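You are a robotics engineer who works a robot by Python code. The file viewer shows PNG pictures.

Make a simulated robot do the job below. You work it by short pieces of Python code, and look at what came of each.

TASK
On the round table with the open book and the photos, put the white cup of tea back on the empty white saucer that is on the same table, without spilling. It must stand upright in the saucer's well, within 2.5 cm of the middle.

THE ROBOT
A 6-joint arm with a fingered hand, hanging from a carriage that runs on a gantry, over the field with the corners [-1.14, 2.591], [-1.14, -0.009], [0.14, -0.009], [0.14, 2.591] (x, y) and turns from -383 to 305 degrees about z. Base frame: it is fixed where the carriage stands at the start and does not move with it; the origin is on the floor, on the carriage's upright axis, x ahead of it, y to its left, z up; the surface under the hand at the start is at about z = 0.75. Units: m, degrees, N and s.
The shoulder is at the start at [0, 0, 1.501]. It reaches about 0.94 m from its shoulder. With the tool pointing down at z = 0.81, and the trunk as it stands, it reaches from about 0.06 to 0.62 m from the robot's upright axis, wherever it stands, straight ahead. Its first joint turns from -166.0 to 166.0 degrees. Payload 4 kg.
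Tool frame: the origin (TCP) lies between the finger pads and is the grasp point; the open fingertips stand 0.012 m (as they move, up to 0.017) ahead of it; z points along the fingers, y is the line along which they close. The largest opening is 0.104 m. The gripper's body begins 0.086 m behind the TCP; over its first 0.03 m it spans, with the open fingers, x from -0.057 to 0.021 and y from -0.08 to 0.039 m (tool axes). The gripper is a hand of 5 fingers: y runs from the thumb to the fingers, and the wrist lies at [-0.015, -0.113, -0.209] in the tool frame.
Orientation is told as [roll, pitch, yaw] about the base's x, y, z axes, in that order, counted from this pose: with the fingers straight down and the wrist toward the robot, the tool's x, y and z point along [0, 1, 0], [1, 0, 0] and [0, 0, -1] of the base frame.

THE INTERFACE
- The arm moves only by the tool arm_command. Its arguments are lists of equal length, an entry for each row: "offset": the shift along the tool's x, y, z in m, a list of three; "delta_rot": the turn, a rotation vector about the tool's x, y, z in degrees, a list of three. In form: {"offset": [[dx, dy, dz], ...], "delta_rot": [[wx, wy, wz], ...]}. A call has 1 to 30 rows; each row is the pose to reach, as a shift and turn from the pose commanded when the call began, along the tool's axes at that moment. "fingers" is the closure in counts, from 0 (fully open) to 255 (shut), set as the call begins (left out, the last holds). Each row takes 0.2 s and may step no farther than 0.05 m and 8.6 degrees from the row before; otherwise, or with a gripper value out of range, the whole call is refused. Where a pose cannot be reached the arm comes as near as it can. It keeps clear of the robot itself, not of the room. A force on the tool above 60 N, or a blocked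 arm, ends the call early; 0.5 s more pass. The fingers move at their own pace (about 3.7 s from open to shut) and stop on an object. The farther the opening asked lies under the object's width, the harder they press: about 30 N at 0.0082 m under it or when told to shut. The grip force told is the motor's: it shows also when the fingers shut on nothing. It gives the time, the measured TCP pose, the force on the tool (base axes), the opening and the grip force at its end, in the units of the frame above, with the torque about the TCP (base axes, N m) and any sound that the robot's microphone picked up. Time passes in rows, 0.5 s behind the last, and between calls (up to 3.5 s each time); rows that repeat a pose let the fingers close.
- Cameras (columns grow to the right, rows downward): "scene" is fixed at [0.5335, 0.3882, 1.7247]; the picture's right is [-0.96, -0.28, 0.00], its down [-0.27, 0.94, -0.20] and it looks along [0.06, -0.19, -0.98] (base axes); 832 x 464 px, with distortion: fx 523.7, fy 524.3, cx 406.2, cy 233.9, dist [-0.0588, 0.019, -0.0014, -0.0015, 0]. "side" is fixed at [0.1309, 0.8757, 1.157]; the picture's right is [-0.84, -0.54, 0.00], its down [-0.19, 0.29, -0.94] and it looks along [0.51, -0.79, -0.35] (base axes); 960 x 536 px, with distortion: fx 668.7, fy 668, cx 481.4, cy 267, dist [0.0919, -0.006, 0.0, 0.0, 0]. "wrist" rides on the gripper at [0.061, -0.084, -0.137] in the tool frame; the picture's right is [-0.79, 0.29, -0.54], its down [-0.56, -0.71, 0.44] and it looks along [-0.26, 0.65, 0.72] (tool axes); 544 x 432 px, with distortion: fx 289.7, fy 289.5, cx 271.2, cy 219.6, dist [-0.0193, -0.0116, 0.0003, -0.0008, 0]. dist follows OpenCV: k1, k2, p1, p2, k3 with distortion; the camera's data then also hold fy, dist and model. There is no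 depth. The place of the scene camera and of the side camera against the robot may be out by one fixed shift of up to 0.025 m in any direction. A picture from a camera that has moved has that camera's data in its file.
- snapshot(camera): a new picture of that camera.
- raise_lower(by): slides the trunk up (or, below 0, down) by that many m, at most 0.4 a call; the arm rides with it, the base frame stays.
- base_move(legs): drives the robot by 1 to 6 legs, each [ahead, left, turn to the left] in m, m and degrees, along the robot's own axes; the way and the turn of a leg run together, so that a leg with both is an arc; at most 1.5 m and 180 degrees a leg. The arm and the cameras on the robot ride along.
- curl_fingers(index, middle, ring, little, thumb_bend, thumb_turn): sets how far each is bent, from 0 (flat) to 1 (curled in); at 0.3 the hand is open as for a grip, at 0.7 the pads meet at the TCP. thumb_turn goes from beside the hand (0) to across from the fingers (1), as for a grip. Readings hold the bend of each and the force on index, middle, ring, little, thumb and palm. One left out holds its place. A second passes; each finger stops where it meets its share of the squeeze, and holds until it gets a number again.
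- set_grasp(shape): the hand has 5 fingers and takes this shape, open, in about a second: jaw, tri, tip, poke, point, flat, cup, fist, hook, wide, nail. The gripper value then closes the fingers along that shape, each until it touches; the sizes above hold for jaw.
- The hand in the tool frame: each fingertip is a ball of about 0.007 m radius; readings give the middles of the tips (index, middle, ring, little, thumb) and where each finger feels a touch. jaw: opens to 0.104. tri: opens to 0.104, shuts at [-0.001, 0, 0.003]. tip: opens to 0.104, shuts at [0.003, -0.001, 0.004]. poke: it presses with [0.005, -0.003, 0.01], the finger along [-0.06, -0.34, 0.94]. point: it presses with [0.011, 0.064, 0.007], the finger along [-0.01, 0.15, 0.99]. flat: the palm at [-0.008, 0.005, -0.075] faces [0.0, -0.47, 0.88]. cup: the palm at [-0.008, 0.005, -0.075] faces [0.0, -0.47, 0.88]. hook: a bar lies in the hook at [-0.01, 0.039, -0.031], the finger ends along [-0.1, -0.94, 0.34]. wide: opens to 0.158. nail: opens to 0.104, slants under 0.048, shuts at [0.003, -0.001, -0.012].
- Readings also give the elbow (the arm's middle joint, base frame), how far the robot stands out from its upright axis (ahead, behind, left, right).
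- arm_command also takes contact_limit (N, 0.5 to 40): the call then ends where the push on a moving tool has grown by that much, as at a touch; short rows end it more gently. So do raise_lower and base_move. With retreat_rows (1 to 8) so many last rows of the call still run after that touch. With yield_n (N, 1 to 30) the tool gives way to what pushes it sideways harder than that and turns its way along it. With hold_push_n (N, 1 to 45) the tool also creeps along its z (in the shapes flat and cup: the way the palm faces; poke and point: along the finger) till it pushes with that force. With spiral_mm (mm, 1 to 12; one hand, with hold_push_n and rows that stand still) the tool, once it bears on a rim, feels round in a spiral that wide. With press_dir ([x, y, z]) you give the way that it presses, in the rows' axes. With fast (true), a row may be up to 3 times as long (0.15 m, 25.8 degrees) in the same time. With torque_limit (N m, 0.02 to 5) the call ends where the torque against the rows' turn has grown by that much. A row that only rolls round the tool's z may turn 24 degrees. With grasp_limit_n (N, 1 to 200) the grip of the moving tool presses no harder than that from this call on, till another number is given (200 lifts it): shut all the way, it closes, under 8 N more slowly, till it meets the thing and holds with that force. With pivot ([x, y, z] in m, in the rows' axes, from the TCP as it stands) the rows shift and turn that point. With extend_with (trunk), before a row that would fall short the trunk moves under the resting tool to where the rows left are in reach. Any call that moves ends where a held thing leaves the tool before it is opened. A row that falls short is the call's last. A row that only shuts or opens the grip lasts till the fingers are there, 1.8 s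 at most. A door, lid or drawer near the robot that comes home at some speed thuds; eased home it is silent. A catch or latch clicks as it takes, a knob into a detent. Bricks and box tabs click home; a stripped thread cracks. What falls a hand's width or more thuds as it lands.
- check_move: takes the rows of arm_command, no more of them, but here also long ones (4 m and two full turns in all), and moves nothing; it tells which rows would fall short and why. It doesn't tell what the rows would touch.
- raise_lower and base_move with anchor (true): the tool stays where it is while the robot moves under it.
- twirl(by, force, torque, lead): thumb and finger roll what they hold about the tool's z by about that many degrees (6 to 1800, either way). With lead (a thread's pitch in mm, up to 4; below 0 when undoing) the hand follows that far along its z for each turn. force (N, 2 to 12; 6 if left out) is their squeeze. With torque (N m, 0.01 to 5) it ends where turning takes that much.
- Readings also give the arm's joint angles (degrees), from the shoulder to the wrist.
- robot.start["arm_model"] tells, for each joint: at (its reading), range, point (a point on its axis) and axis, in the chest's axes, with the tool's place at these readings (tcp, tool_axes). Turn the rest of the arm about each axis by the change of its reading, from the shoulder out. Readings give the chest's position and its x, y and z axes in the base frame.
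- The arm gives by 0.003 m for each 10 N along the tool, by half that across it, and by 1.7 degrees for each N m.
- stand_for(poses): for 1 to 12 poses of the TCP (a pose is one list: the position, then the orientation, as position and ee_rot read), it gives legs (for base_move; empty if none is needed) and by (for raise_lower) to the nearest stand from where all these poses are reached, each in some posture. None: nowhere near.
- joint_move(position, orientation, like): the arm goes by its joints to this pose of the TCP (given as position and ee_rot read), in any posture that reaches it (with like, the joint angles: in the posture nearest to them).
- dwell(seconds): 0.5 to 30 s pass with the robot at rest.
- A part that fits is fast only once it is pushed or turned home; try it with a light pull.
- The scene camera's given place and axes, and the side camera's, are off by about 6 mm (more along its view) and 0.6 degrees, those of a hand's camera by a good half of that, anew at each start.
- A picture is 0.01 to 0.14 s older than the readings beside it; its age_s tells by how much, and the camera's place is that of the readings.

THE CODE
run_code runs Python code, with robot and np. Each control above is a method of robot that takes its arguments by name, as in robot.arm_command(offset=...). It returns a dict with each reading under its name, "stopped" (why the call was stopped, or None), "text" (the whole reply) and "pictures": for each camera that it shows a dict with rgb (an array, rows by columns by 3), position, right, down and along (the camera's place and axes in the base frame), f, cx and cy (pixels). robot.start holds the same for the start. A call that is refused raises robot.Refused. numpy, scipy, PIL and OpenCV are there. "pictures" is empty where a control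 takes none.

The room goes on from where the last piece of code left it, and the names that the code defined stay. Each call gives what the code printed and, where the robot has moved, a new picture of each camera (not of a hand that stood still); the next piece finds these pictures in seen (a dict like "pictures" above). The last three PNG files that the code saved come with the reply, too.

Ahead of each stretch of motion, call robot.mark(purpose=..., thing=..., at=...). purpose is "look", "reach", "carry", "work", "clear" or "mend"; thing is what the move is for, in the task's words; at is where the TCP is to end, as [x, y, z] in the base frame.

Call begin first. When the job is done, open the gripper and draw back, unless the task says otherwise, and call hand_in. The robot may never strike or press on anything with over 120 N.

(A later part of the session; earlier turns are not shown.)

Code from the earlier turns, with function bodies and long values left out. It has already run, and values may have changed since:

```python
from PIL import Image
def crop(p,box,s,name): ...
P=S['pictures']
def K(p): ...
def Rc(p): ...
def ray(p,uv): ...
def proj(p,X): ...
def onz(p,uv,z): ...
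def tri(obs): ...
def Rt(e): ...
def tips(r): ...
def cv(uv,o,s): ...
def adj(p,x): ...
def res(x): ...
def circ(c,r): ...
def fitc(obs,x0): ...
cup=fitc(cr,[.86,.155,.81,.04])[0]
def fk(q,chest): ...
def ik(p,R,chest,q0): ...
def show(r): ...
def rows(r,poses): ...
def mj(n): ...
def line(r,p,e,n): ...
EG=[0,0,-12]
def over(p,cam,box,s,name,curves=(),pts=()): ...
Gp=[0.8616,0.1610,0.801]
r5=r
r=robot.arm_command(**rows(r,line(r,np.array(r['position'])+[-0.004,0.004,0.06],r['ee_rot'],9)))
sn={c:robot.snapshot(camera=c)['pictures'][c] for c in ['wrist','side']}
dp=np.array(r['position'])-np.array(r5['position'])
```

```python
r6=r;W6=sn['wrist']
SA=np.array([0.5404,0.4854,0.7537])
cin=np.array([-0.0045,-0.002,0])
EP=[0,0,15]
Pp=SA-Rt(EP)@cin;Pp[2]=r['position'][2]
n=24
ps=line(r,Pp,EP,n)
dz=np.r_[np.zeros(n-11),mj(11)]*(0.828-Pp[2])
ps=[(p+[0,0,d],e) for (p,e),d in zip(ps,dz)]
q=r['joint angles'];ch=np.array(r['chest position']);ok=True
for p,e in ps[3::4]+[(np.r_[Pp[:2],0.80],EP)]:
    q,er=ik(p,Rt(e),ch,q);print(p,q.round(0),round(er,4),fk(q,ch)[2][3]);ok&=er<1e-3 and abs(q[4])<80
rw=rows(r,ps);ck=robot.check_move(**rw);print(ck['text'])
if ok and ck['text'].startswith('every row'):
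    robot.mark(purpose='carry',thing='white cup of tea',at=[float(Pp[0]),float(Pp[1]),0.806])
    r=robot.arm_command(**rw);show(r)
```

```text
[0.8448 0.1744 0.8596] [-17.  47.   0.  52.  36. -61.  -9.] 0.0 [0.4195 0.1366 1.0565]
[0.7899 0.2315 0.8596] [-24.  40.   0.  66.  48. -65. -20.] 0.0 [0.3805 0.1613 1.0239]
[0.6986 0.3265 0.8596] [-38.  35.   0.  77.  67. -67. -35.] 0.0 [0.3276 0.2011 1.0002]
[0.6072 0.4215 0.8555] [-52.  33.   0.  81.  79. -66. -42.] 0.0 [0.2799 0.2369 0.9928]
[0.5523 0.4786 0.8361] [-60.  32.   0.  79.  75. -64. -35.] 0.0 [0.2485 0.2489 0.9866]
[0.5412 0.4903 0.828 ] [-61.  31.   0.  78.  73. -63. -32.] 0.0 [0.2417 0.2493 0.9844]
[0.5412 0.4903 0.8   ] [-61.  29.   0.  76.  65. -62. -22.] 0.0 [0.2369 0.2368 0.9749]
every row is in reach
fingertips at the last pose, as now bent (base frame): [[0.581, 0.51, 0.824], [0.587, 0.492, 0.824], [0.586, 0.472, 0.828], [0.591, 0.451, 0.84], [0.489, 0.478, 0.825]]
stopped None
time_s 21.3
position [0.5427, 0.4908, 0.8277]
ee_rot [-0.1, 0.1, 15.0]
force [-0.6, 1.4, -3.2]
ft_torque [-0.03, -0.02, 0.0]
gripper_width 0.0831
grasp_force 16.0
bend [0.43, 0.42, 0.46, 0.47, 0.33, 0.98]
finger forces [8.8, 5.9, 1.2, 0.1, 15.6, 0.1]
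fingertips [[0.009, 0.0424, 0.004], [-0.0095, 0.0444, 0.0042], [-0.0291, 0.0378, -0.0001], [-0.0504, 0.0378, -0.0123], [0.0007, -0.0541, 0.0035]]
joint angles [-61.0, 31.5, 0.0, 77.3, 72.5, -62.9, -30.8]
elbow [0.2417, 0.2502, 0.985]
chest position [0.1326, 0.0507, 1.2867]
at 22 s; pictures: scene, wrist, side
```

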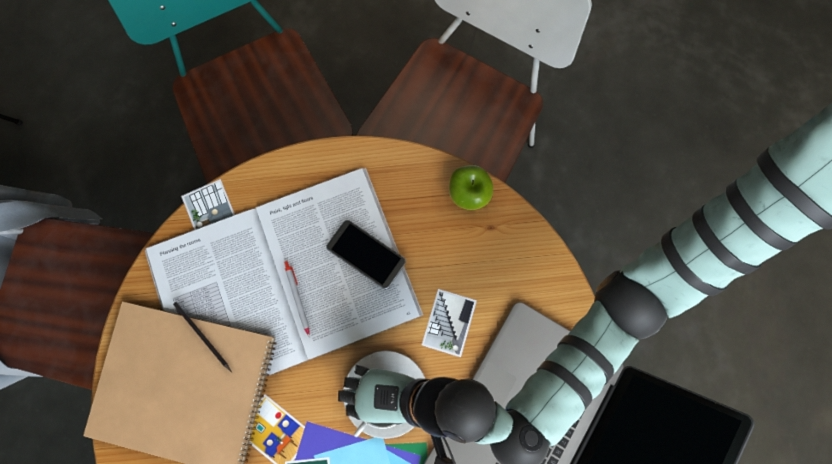

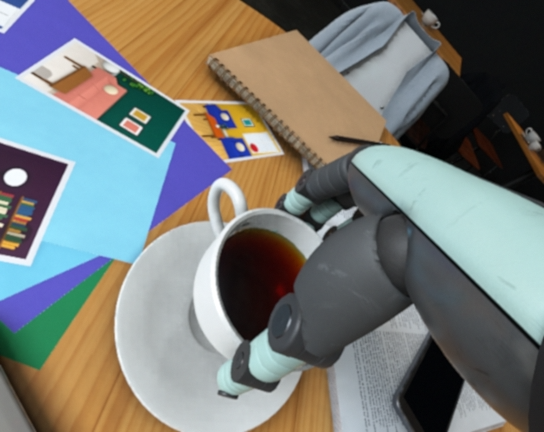

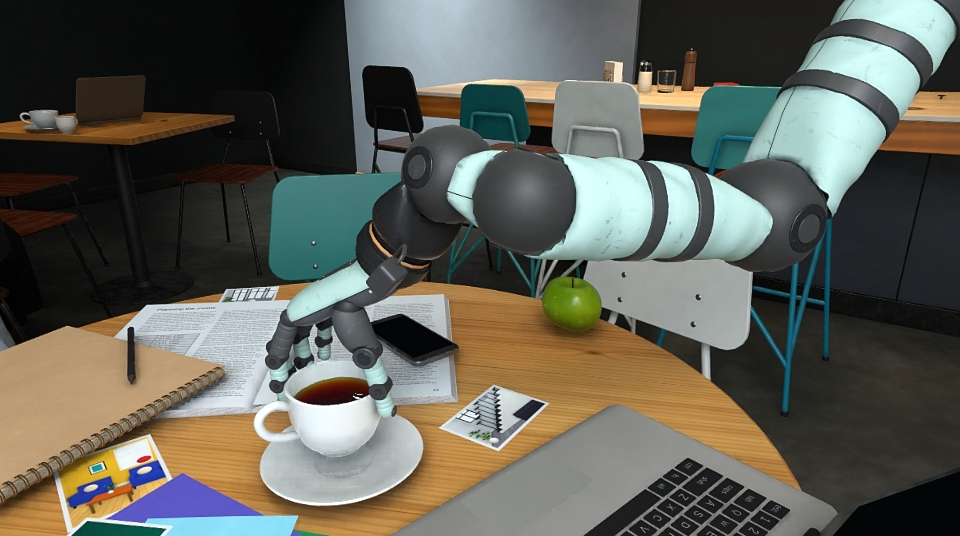

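```python
r7=r;S7=dict(seen)
cc=np.array(r['position'])+Rt(r['ee_rot'])@(cin+[0,0,-0.0105]);print(cc)
cs=[circ(cc,cup[3]),circ([.5399,.4858,.7639],.0752),circ([.5409,.485,.7537],.0272)]
over(seen['wrist'],'wrist',(100,160,380,432),4,'a.png',cs)
over(seen['side'],'side',(245,340,435,515),6,'b.png',cs)
```

```text
[0.5419 0.486  0.8382]
at 22 s; pictures: a.png, b.png
```

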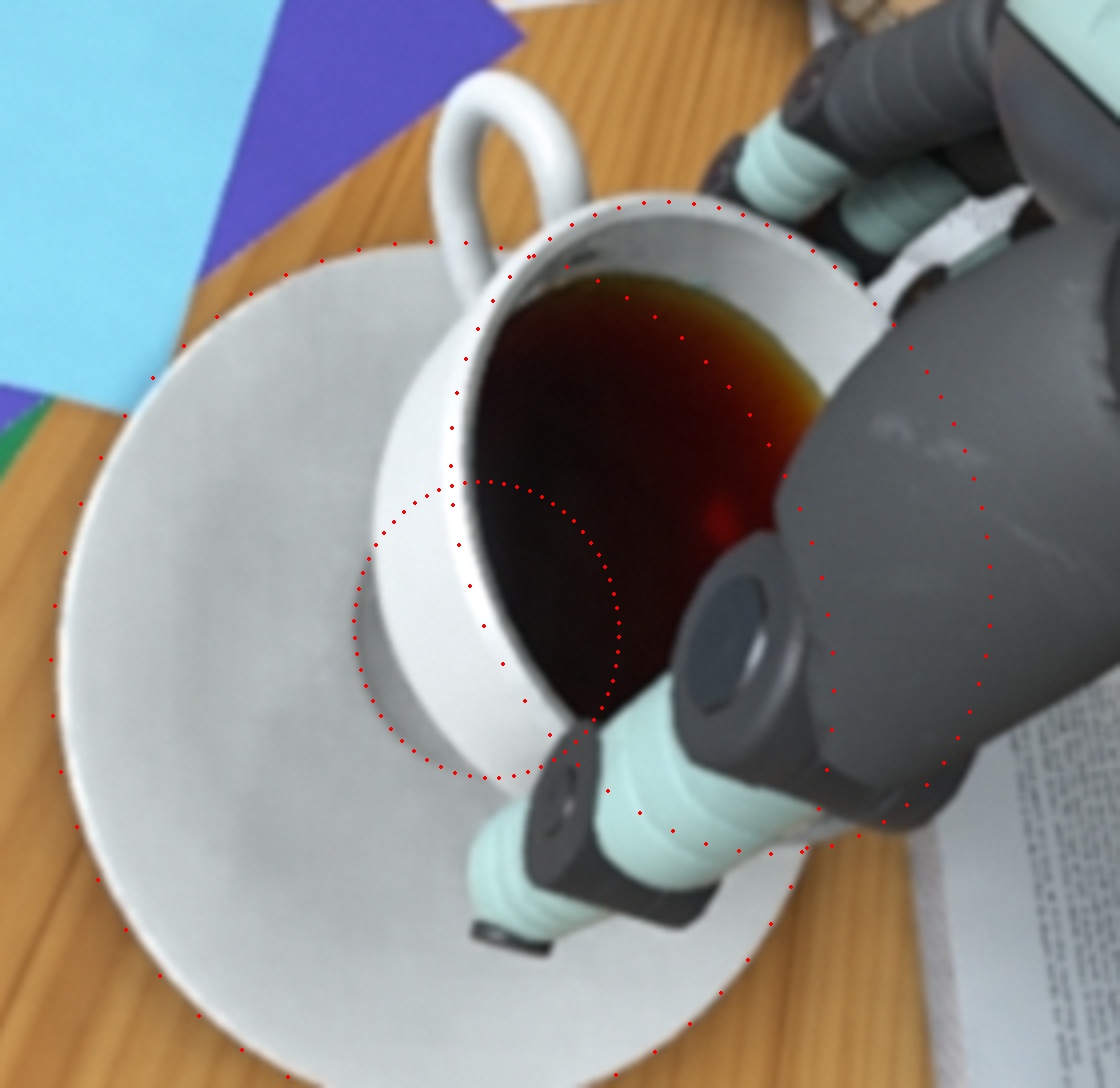

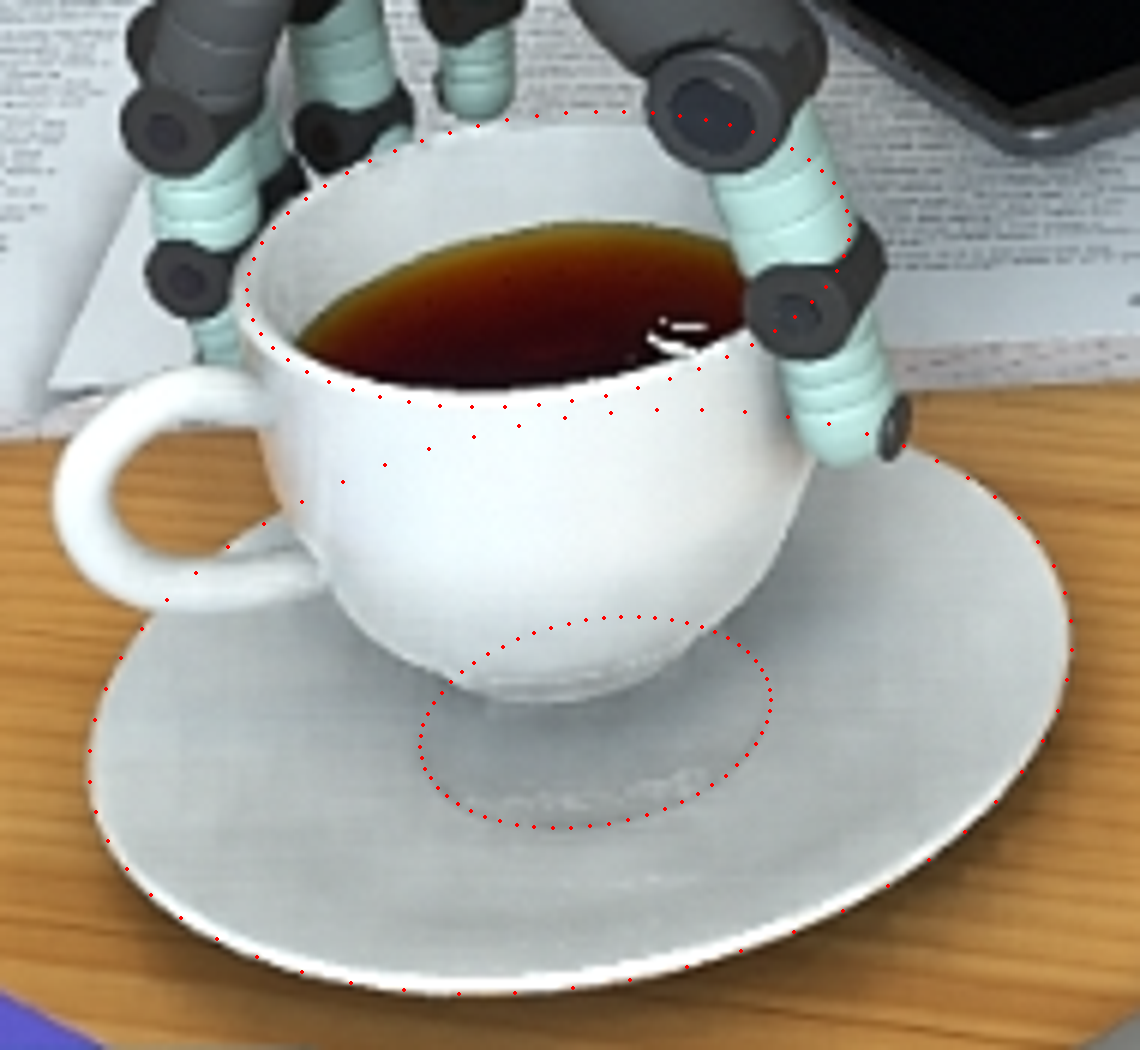

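```python
p0=np.array(r['position'])
dzs=np.r_[0.002,0.006,0.010,0.014,0.017,0.0185,np.arange(0.0197,0.0295,0.0011)]
ps=[(p0+np.r_[np.array([-0.0025,-0.0005])*min(1,d/0.014),-d],r['ee_rot']) for d in dzs]
robot.mark(purpose='carry',thing='white cup of tea',at=[0.540,0.490,0.804])
r=robot.arm_command(**rows(r,ps),contact_limit=3);show(r)
sn={c:robot.snapshot(camera=c)['pictures'][c] for c in ['wrist','side']}
cs=[circ([.5404,.4854,.8165],cup[3]),circ([.5399,.4858,.7639],.0752),circ([.5409,.485,.7537],.0272)]
over(sn['side'],'side',(245,340,435,515),6,'b.png',cs)
```

```text
stopped stopped in row 11: the force on the tool changed by as much as was asked; the commanded pose now lies on the row's line, as far along as the tool got
time_s 24.9
position [0.5387, 0.4903, 0.8066]
ee_rot [-0.1, 0.1, 15.0]
force [0.9, 0.0, -2.3]
ft_torque [-0.01, -0.01, 0.0]
gripper_width 0.083
grasp_force 15.9
bend [0.43, 0.42, 0.47, 0.47, 0.33, 0.98]
finger forces [8.9, 5.9, 1.2, 0.0, 15.9, 0.0]
fingertips [[0.009, 0.0424, 0.004], [-0.0095, 0.0444, 0.0042], [-0.0291, 0.0378, -0.0001], [-0.0504, 0.0378, -0.0123], [0.0007, -0.0541, 0.0035]]
joint angles [-60.9, 29.4, 0.0, 76.3, 66.9, -61.9, -24.6]
elbow [0.2382, 0.2395, 0.9767]
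chest position [0.1326, 0.0508, 1.2866]
at 25 s; pictures: scene, wrist, side, b.png
```

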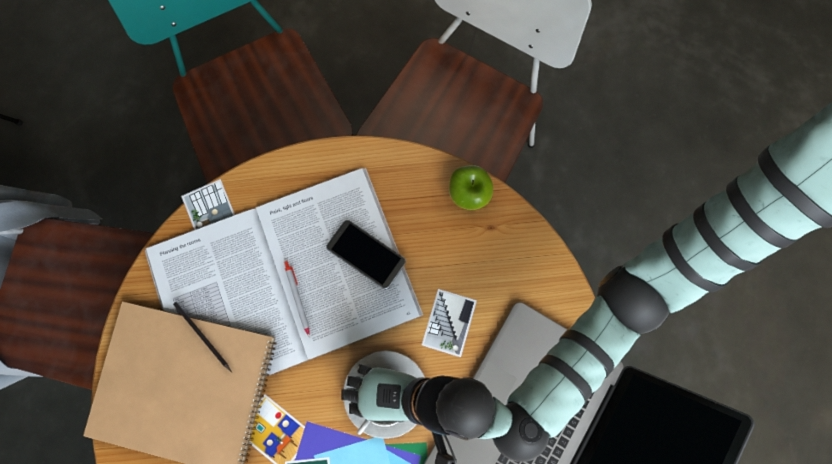

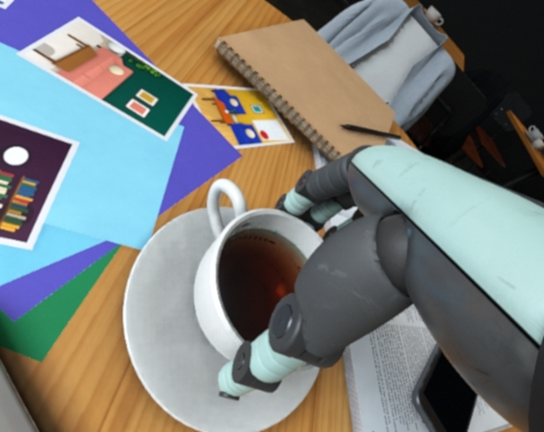

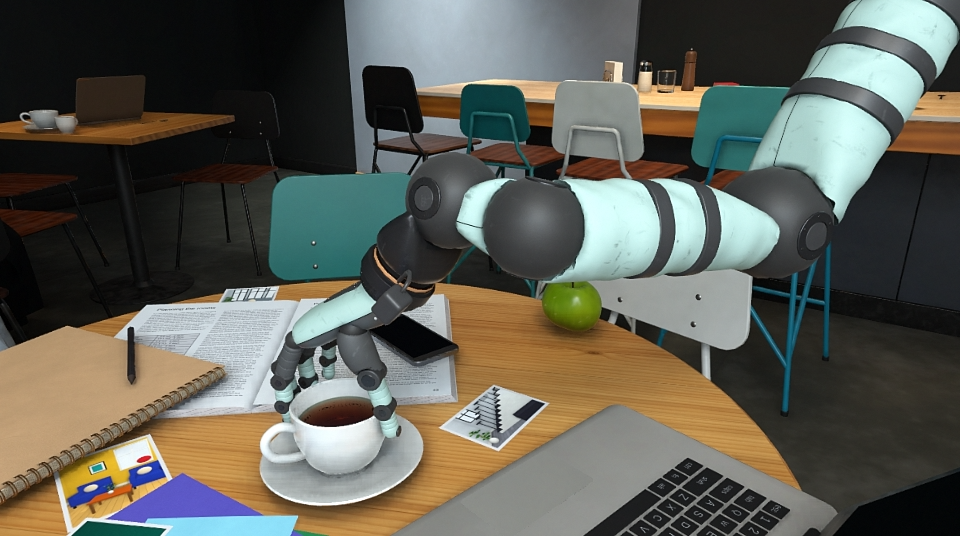

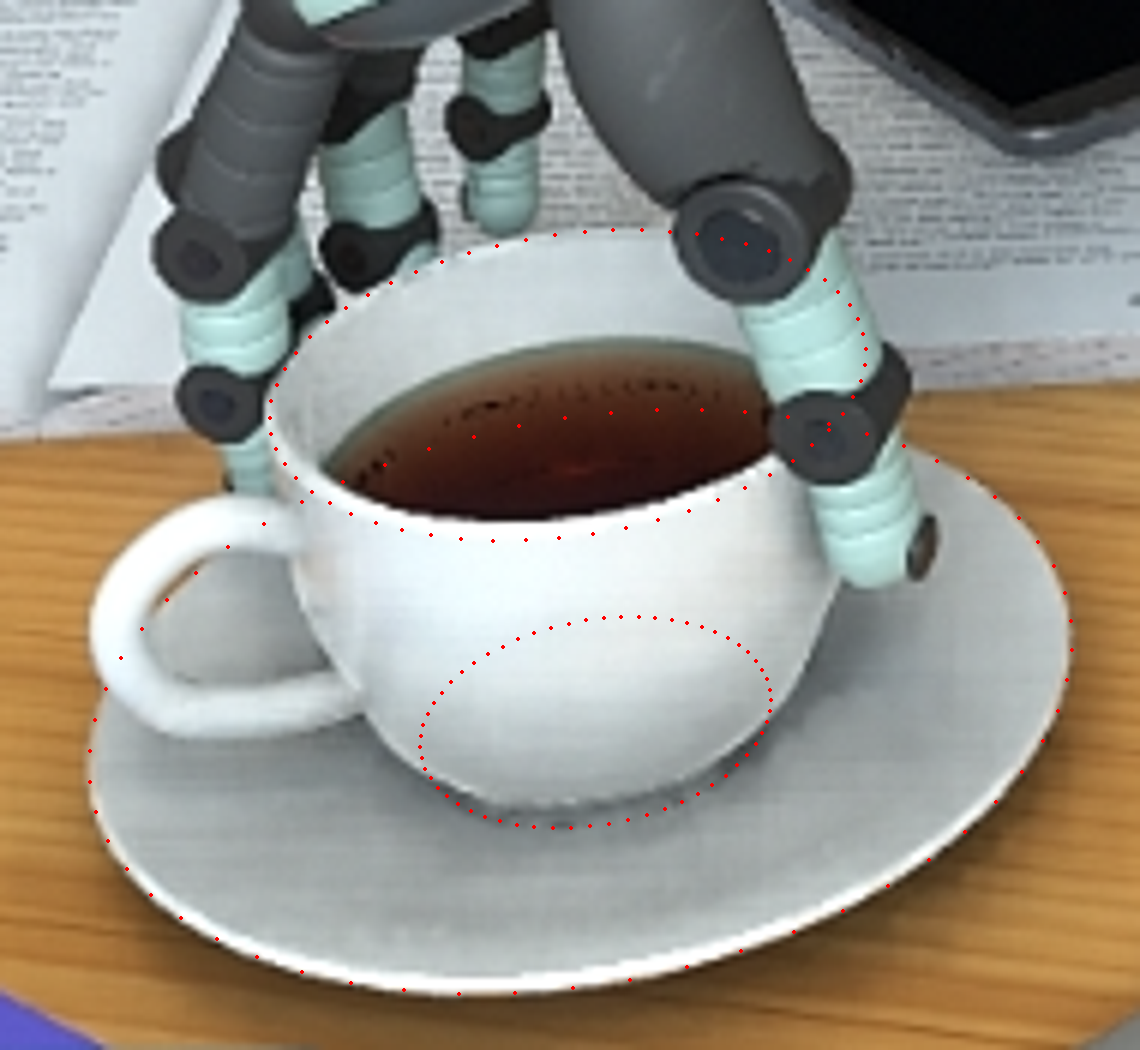

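```python
p0=np.array(r['position'])
END=np.array([0.50,0.36,0.95])
robot.mark(purpose='clear',thing='white cup of tea',at=END.tolist())
r=robot.arm_command(offset=[[0,0,0.0007]]*4,delta_rot=[[0,0,0]]*4,fingers=58);show(r)
if r['gripper_width']>0.115 and max(r['finger forces'])<0.6:
    p0=np.array(r['position']);e0=np.array(r['ee_rot']);n=13
    sz=mj(n);sx=np.r_[np.zeros(4),mj(n-4)]
    ps=[(p0+(END-p0)*[a,a,b],e0+np.array([0,0,10])*a) for a,b in zip(sx,sz)]
    rw=rows(r,ps);ck=robot.check_move(**rw);print(ck['text'])
    if ck['text'].startswith('every row'):
        r=robot.arm_command(**rw);show(r)
```

```text
stopped None
time_s 27.5
position [0.5404, 0.4902, 0.8051]
ee_rot [-0.1, 0.1, 15.0]
force [0.7, 1.2, 0.2]
ft_torque [-0.04, 0.02, 0.0]
gripper_width 0.1215
grasp_force 0.1
bend [0.26, 0.25, 0.24, 0.2, 0.0, 0.97]
finger forces [0.0, 0.1, 0.0, 0.0, 0.1, 0.0]
fingertips [[0.0126, 0.0671, -0.0021], [-0.0097, 0.0675, -0.002], [-0.031, 0.0679, -0.0053], [-0.0556, 0.0604, -0.0233], [-0.0005, -0.0692, -0.0036]]
joint angles [-60.9, 29.2, 0.0, 76.3, 66.6, -61.8, -24.2]
elbow [0.2381, 0.2382, 0.9755]
chest position [0.1327, 0.0509, 1.2867]
would fall short: row 6, 7, 8, 9, 10, 11, 12, 13 (row 6: joint 4 at its end (1 is at the shoulder); short by 0.011 m and 0.0 degrees; another posture of the arm reaches the last pose; with extend_with the robot looks for a place from which the rows are in reach)
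fingertips at the last pose, as now bent (base frame): [[0.554, 0.399, 0.953], [0.564, 0.379, 0.952], [0.574, 0.359, 0.956], [0.577, 0.335, 0.974], [0.436, 0.33, 0.955]]
at 28 s; pictures: scene, wrist, side
```

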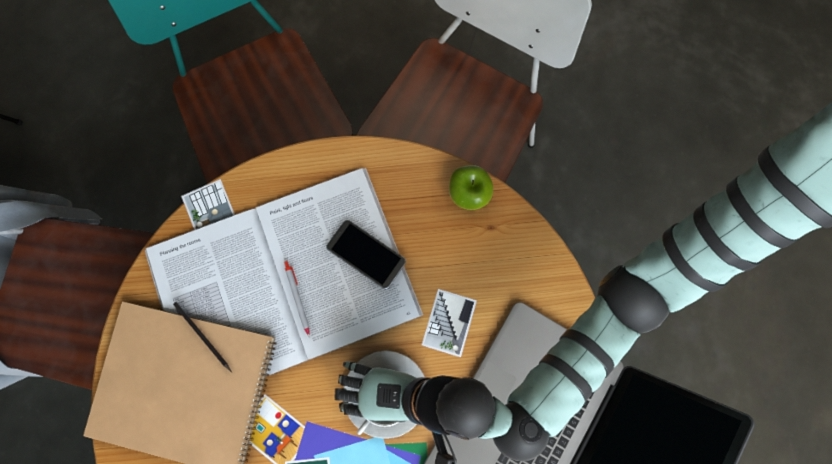

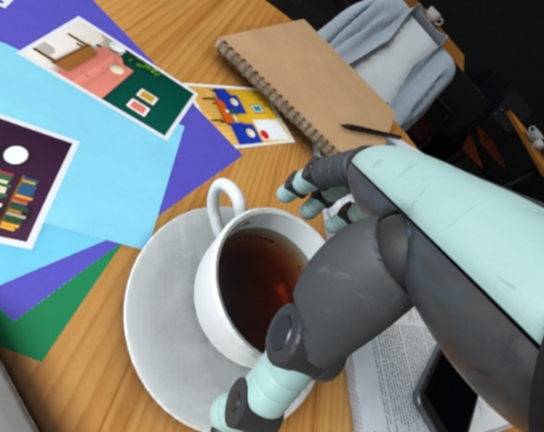

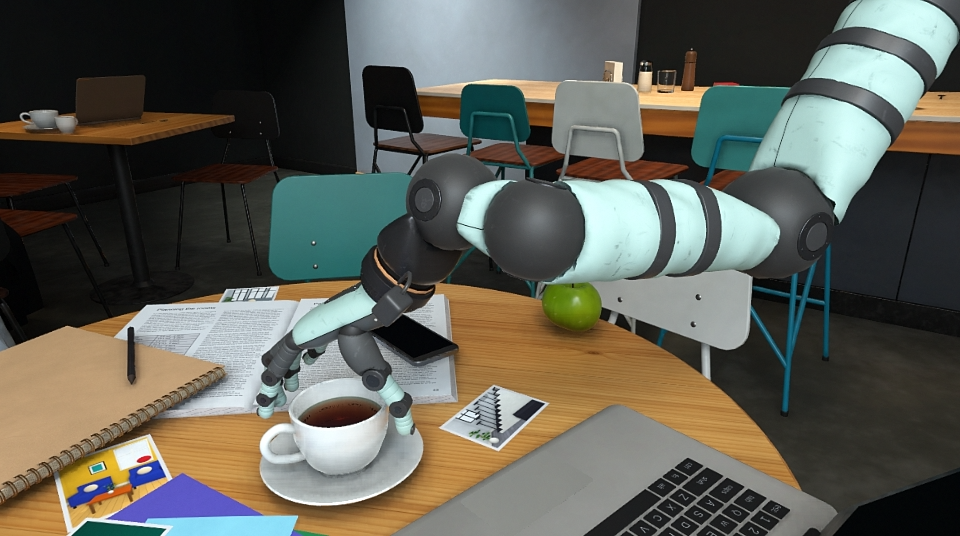

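```python
robot.mark(purpose='clear',thing='white cup of tea',at=[0.540,0.490,1.005])
r=robot.raise_lower(by=0.2);show(r)
sn={c:robot.snapshot(camera=c)['pictures'][c] for c in ['wrist','side','scene']}
over(sn['side'],'side',(245,340,435,515),6,'b.png',cs[:2])
over(sn['wrist'],'wrist',(80,250,280,432),5,'a.png',cs[:2])
Image.blend(Image.fromarray(np.asarray(P['scene']['rgb']).astype(np.uint8)),Image.fromarray(np.asarray(sn['scene']['rgb']).astype(np.uint8)),.5).save('c.png')
```

```text
stopped None
time_s 30.5
position [0.5404, 0.489, 1.0046]
ee_rot [-0.1, 0.1, 15.0]
force [0.3, 1.0, 0.4]
ft_torque [0.02, -0.03, -0.01]
gripper_width 0.1215
grasp_force 0.0
bend [0.26, 0.25, 0.24, 0.2, 0.0, 0.97]
finger forces [0.1, 0.1, 0.0, 0.1, 0.0, 0.0]
fingertips [[0.0126, 0.0671, -0.0021], [-0.0097, 0.0675, -0.002], [-0.031, 0.0679, -0.0053], [-0.0556, 0.0604, -0.0233], [-0.0005, -0.0692, -0.0036]]
joint angles [-60.9, 29.2, 0.0, 76.5, 66.7, -61.8, -24.4]
elbow [0.2363, 0.2384, 1.1737]
chest position [0.1326, 0.0492, 1.4845]
at 30 s; pictures: scene, wrist, side, b.png, a.png, c.png
```

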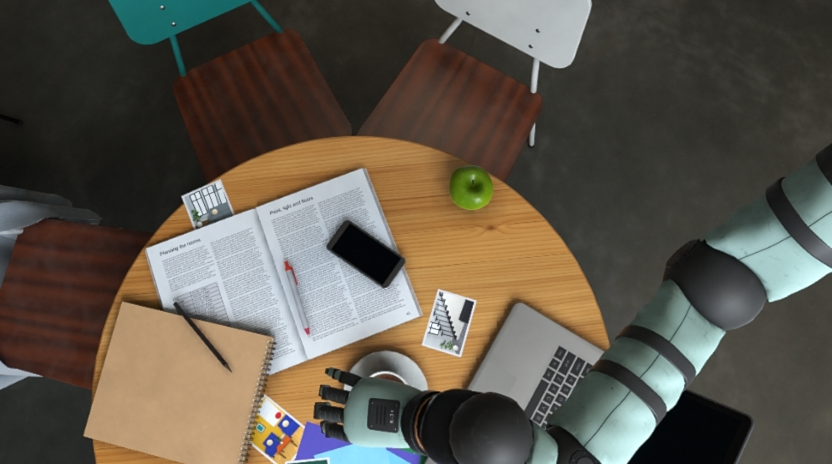

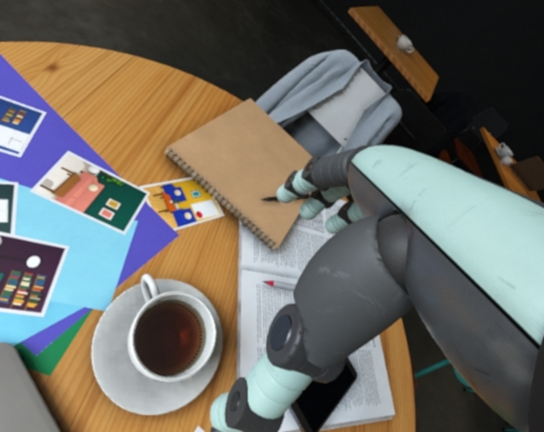

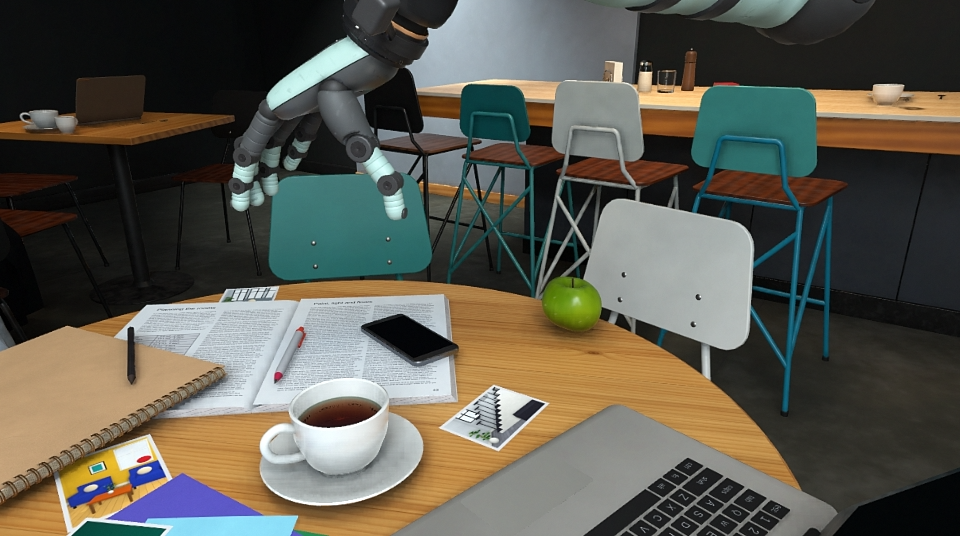

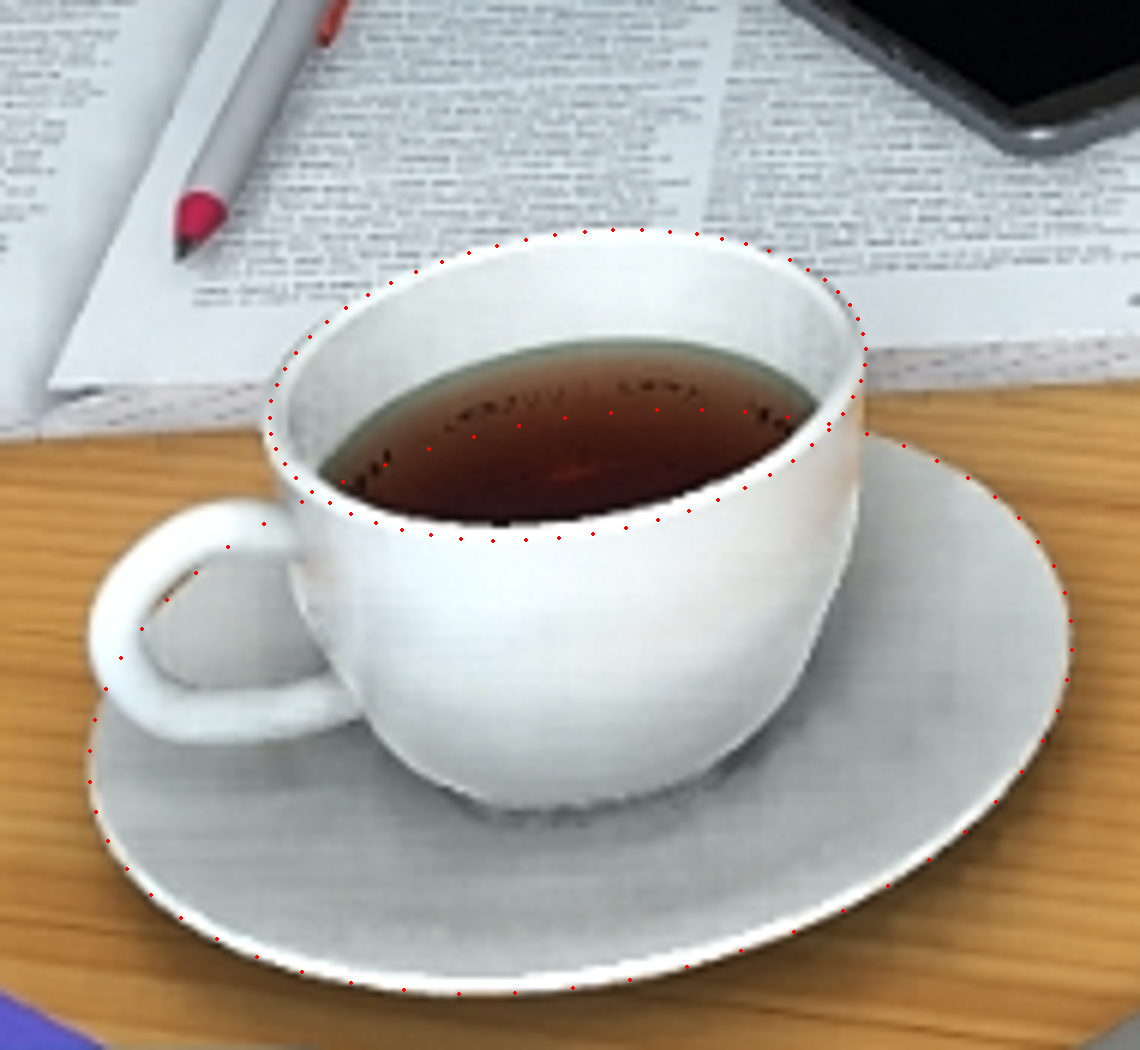

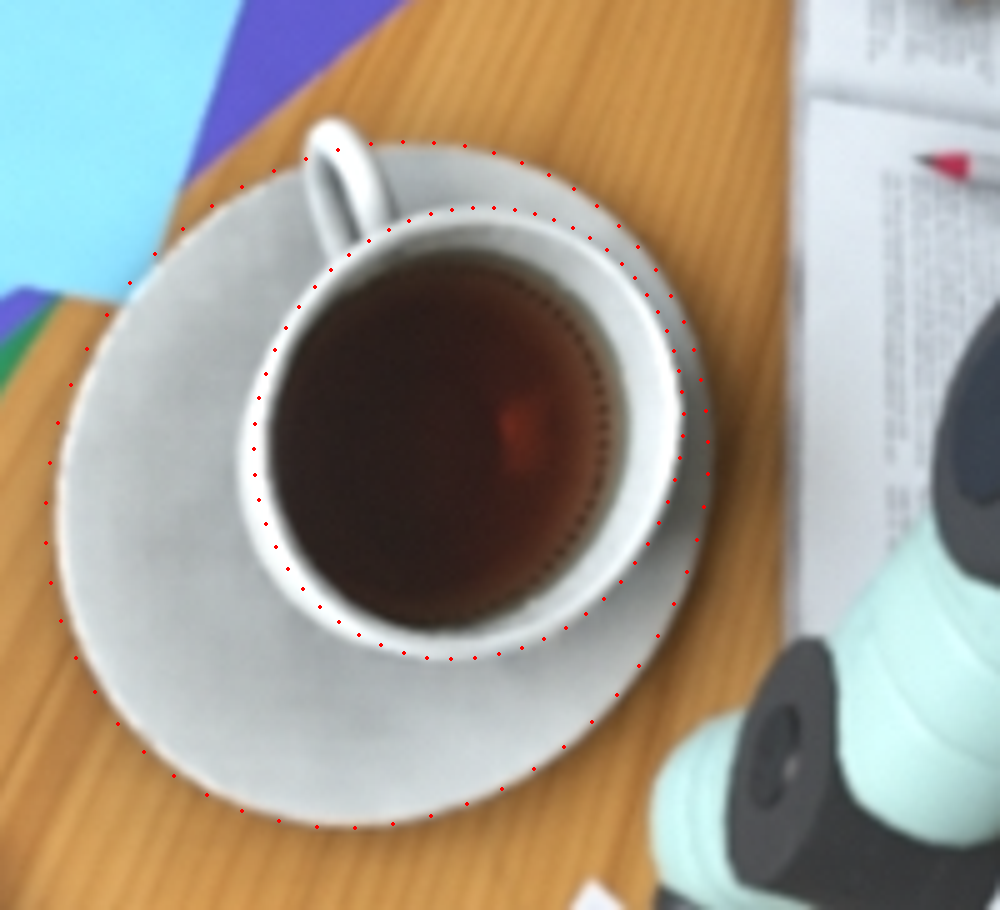

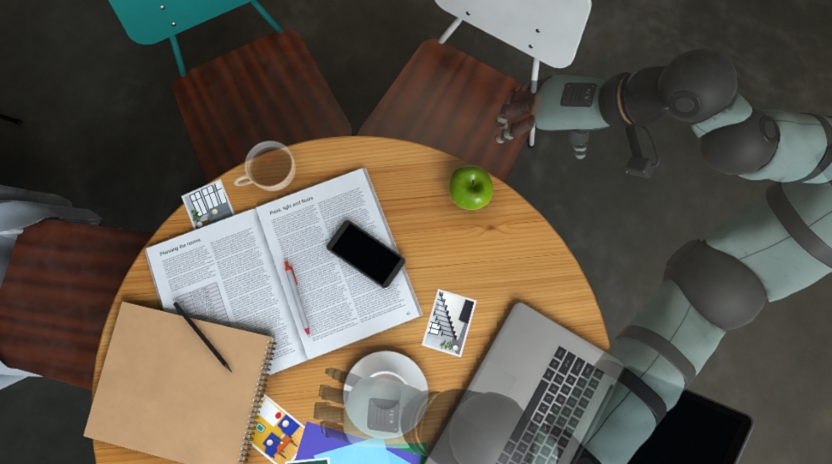

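Request:
hand_in()

```text
Handed in.
```

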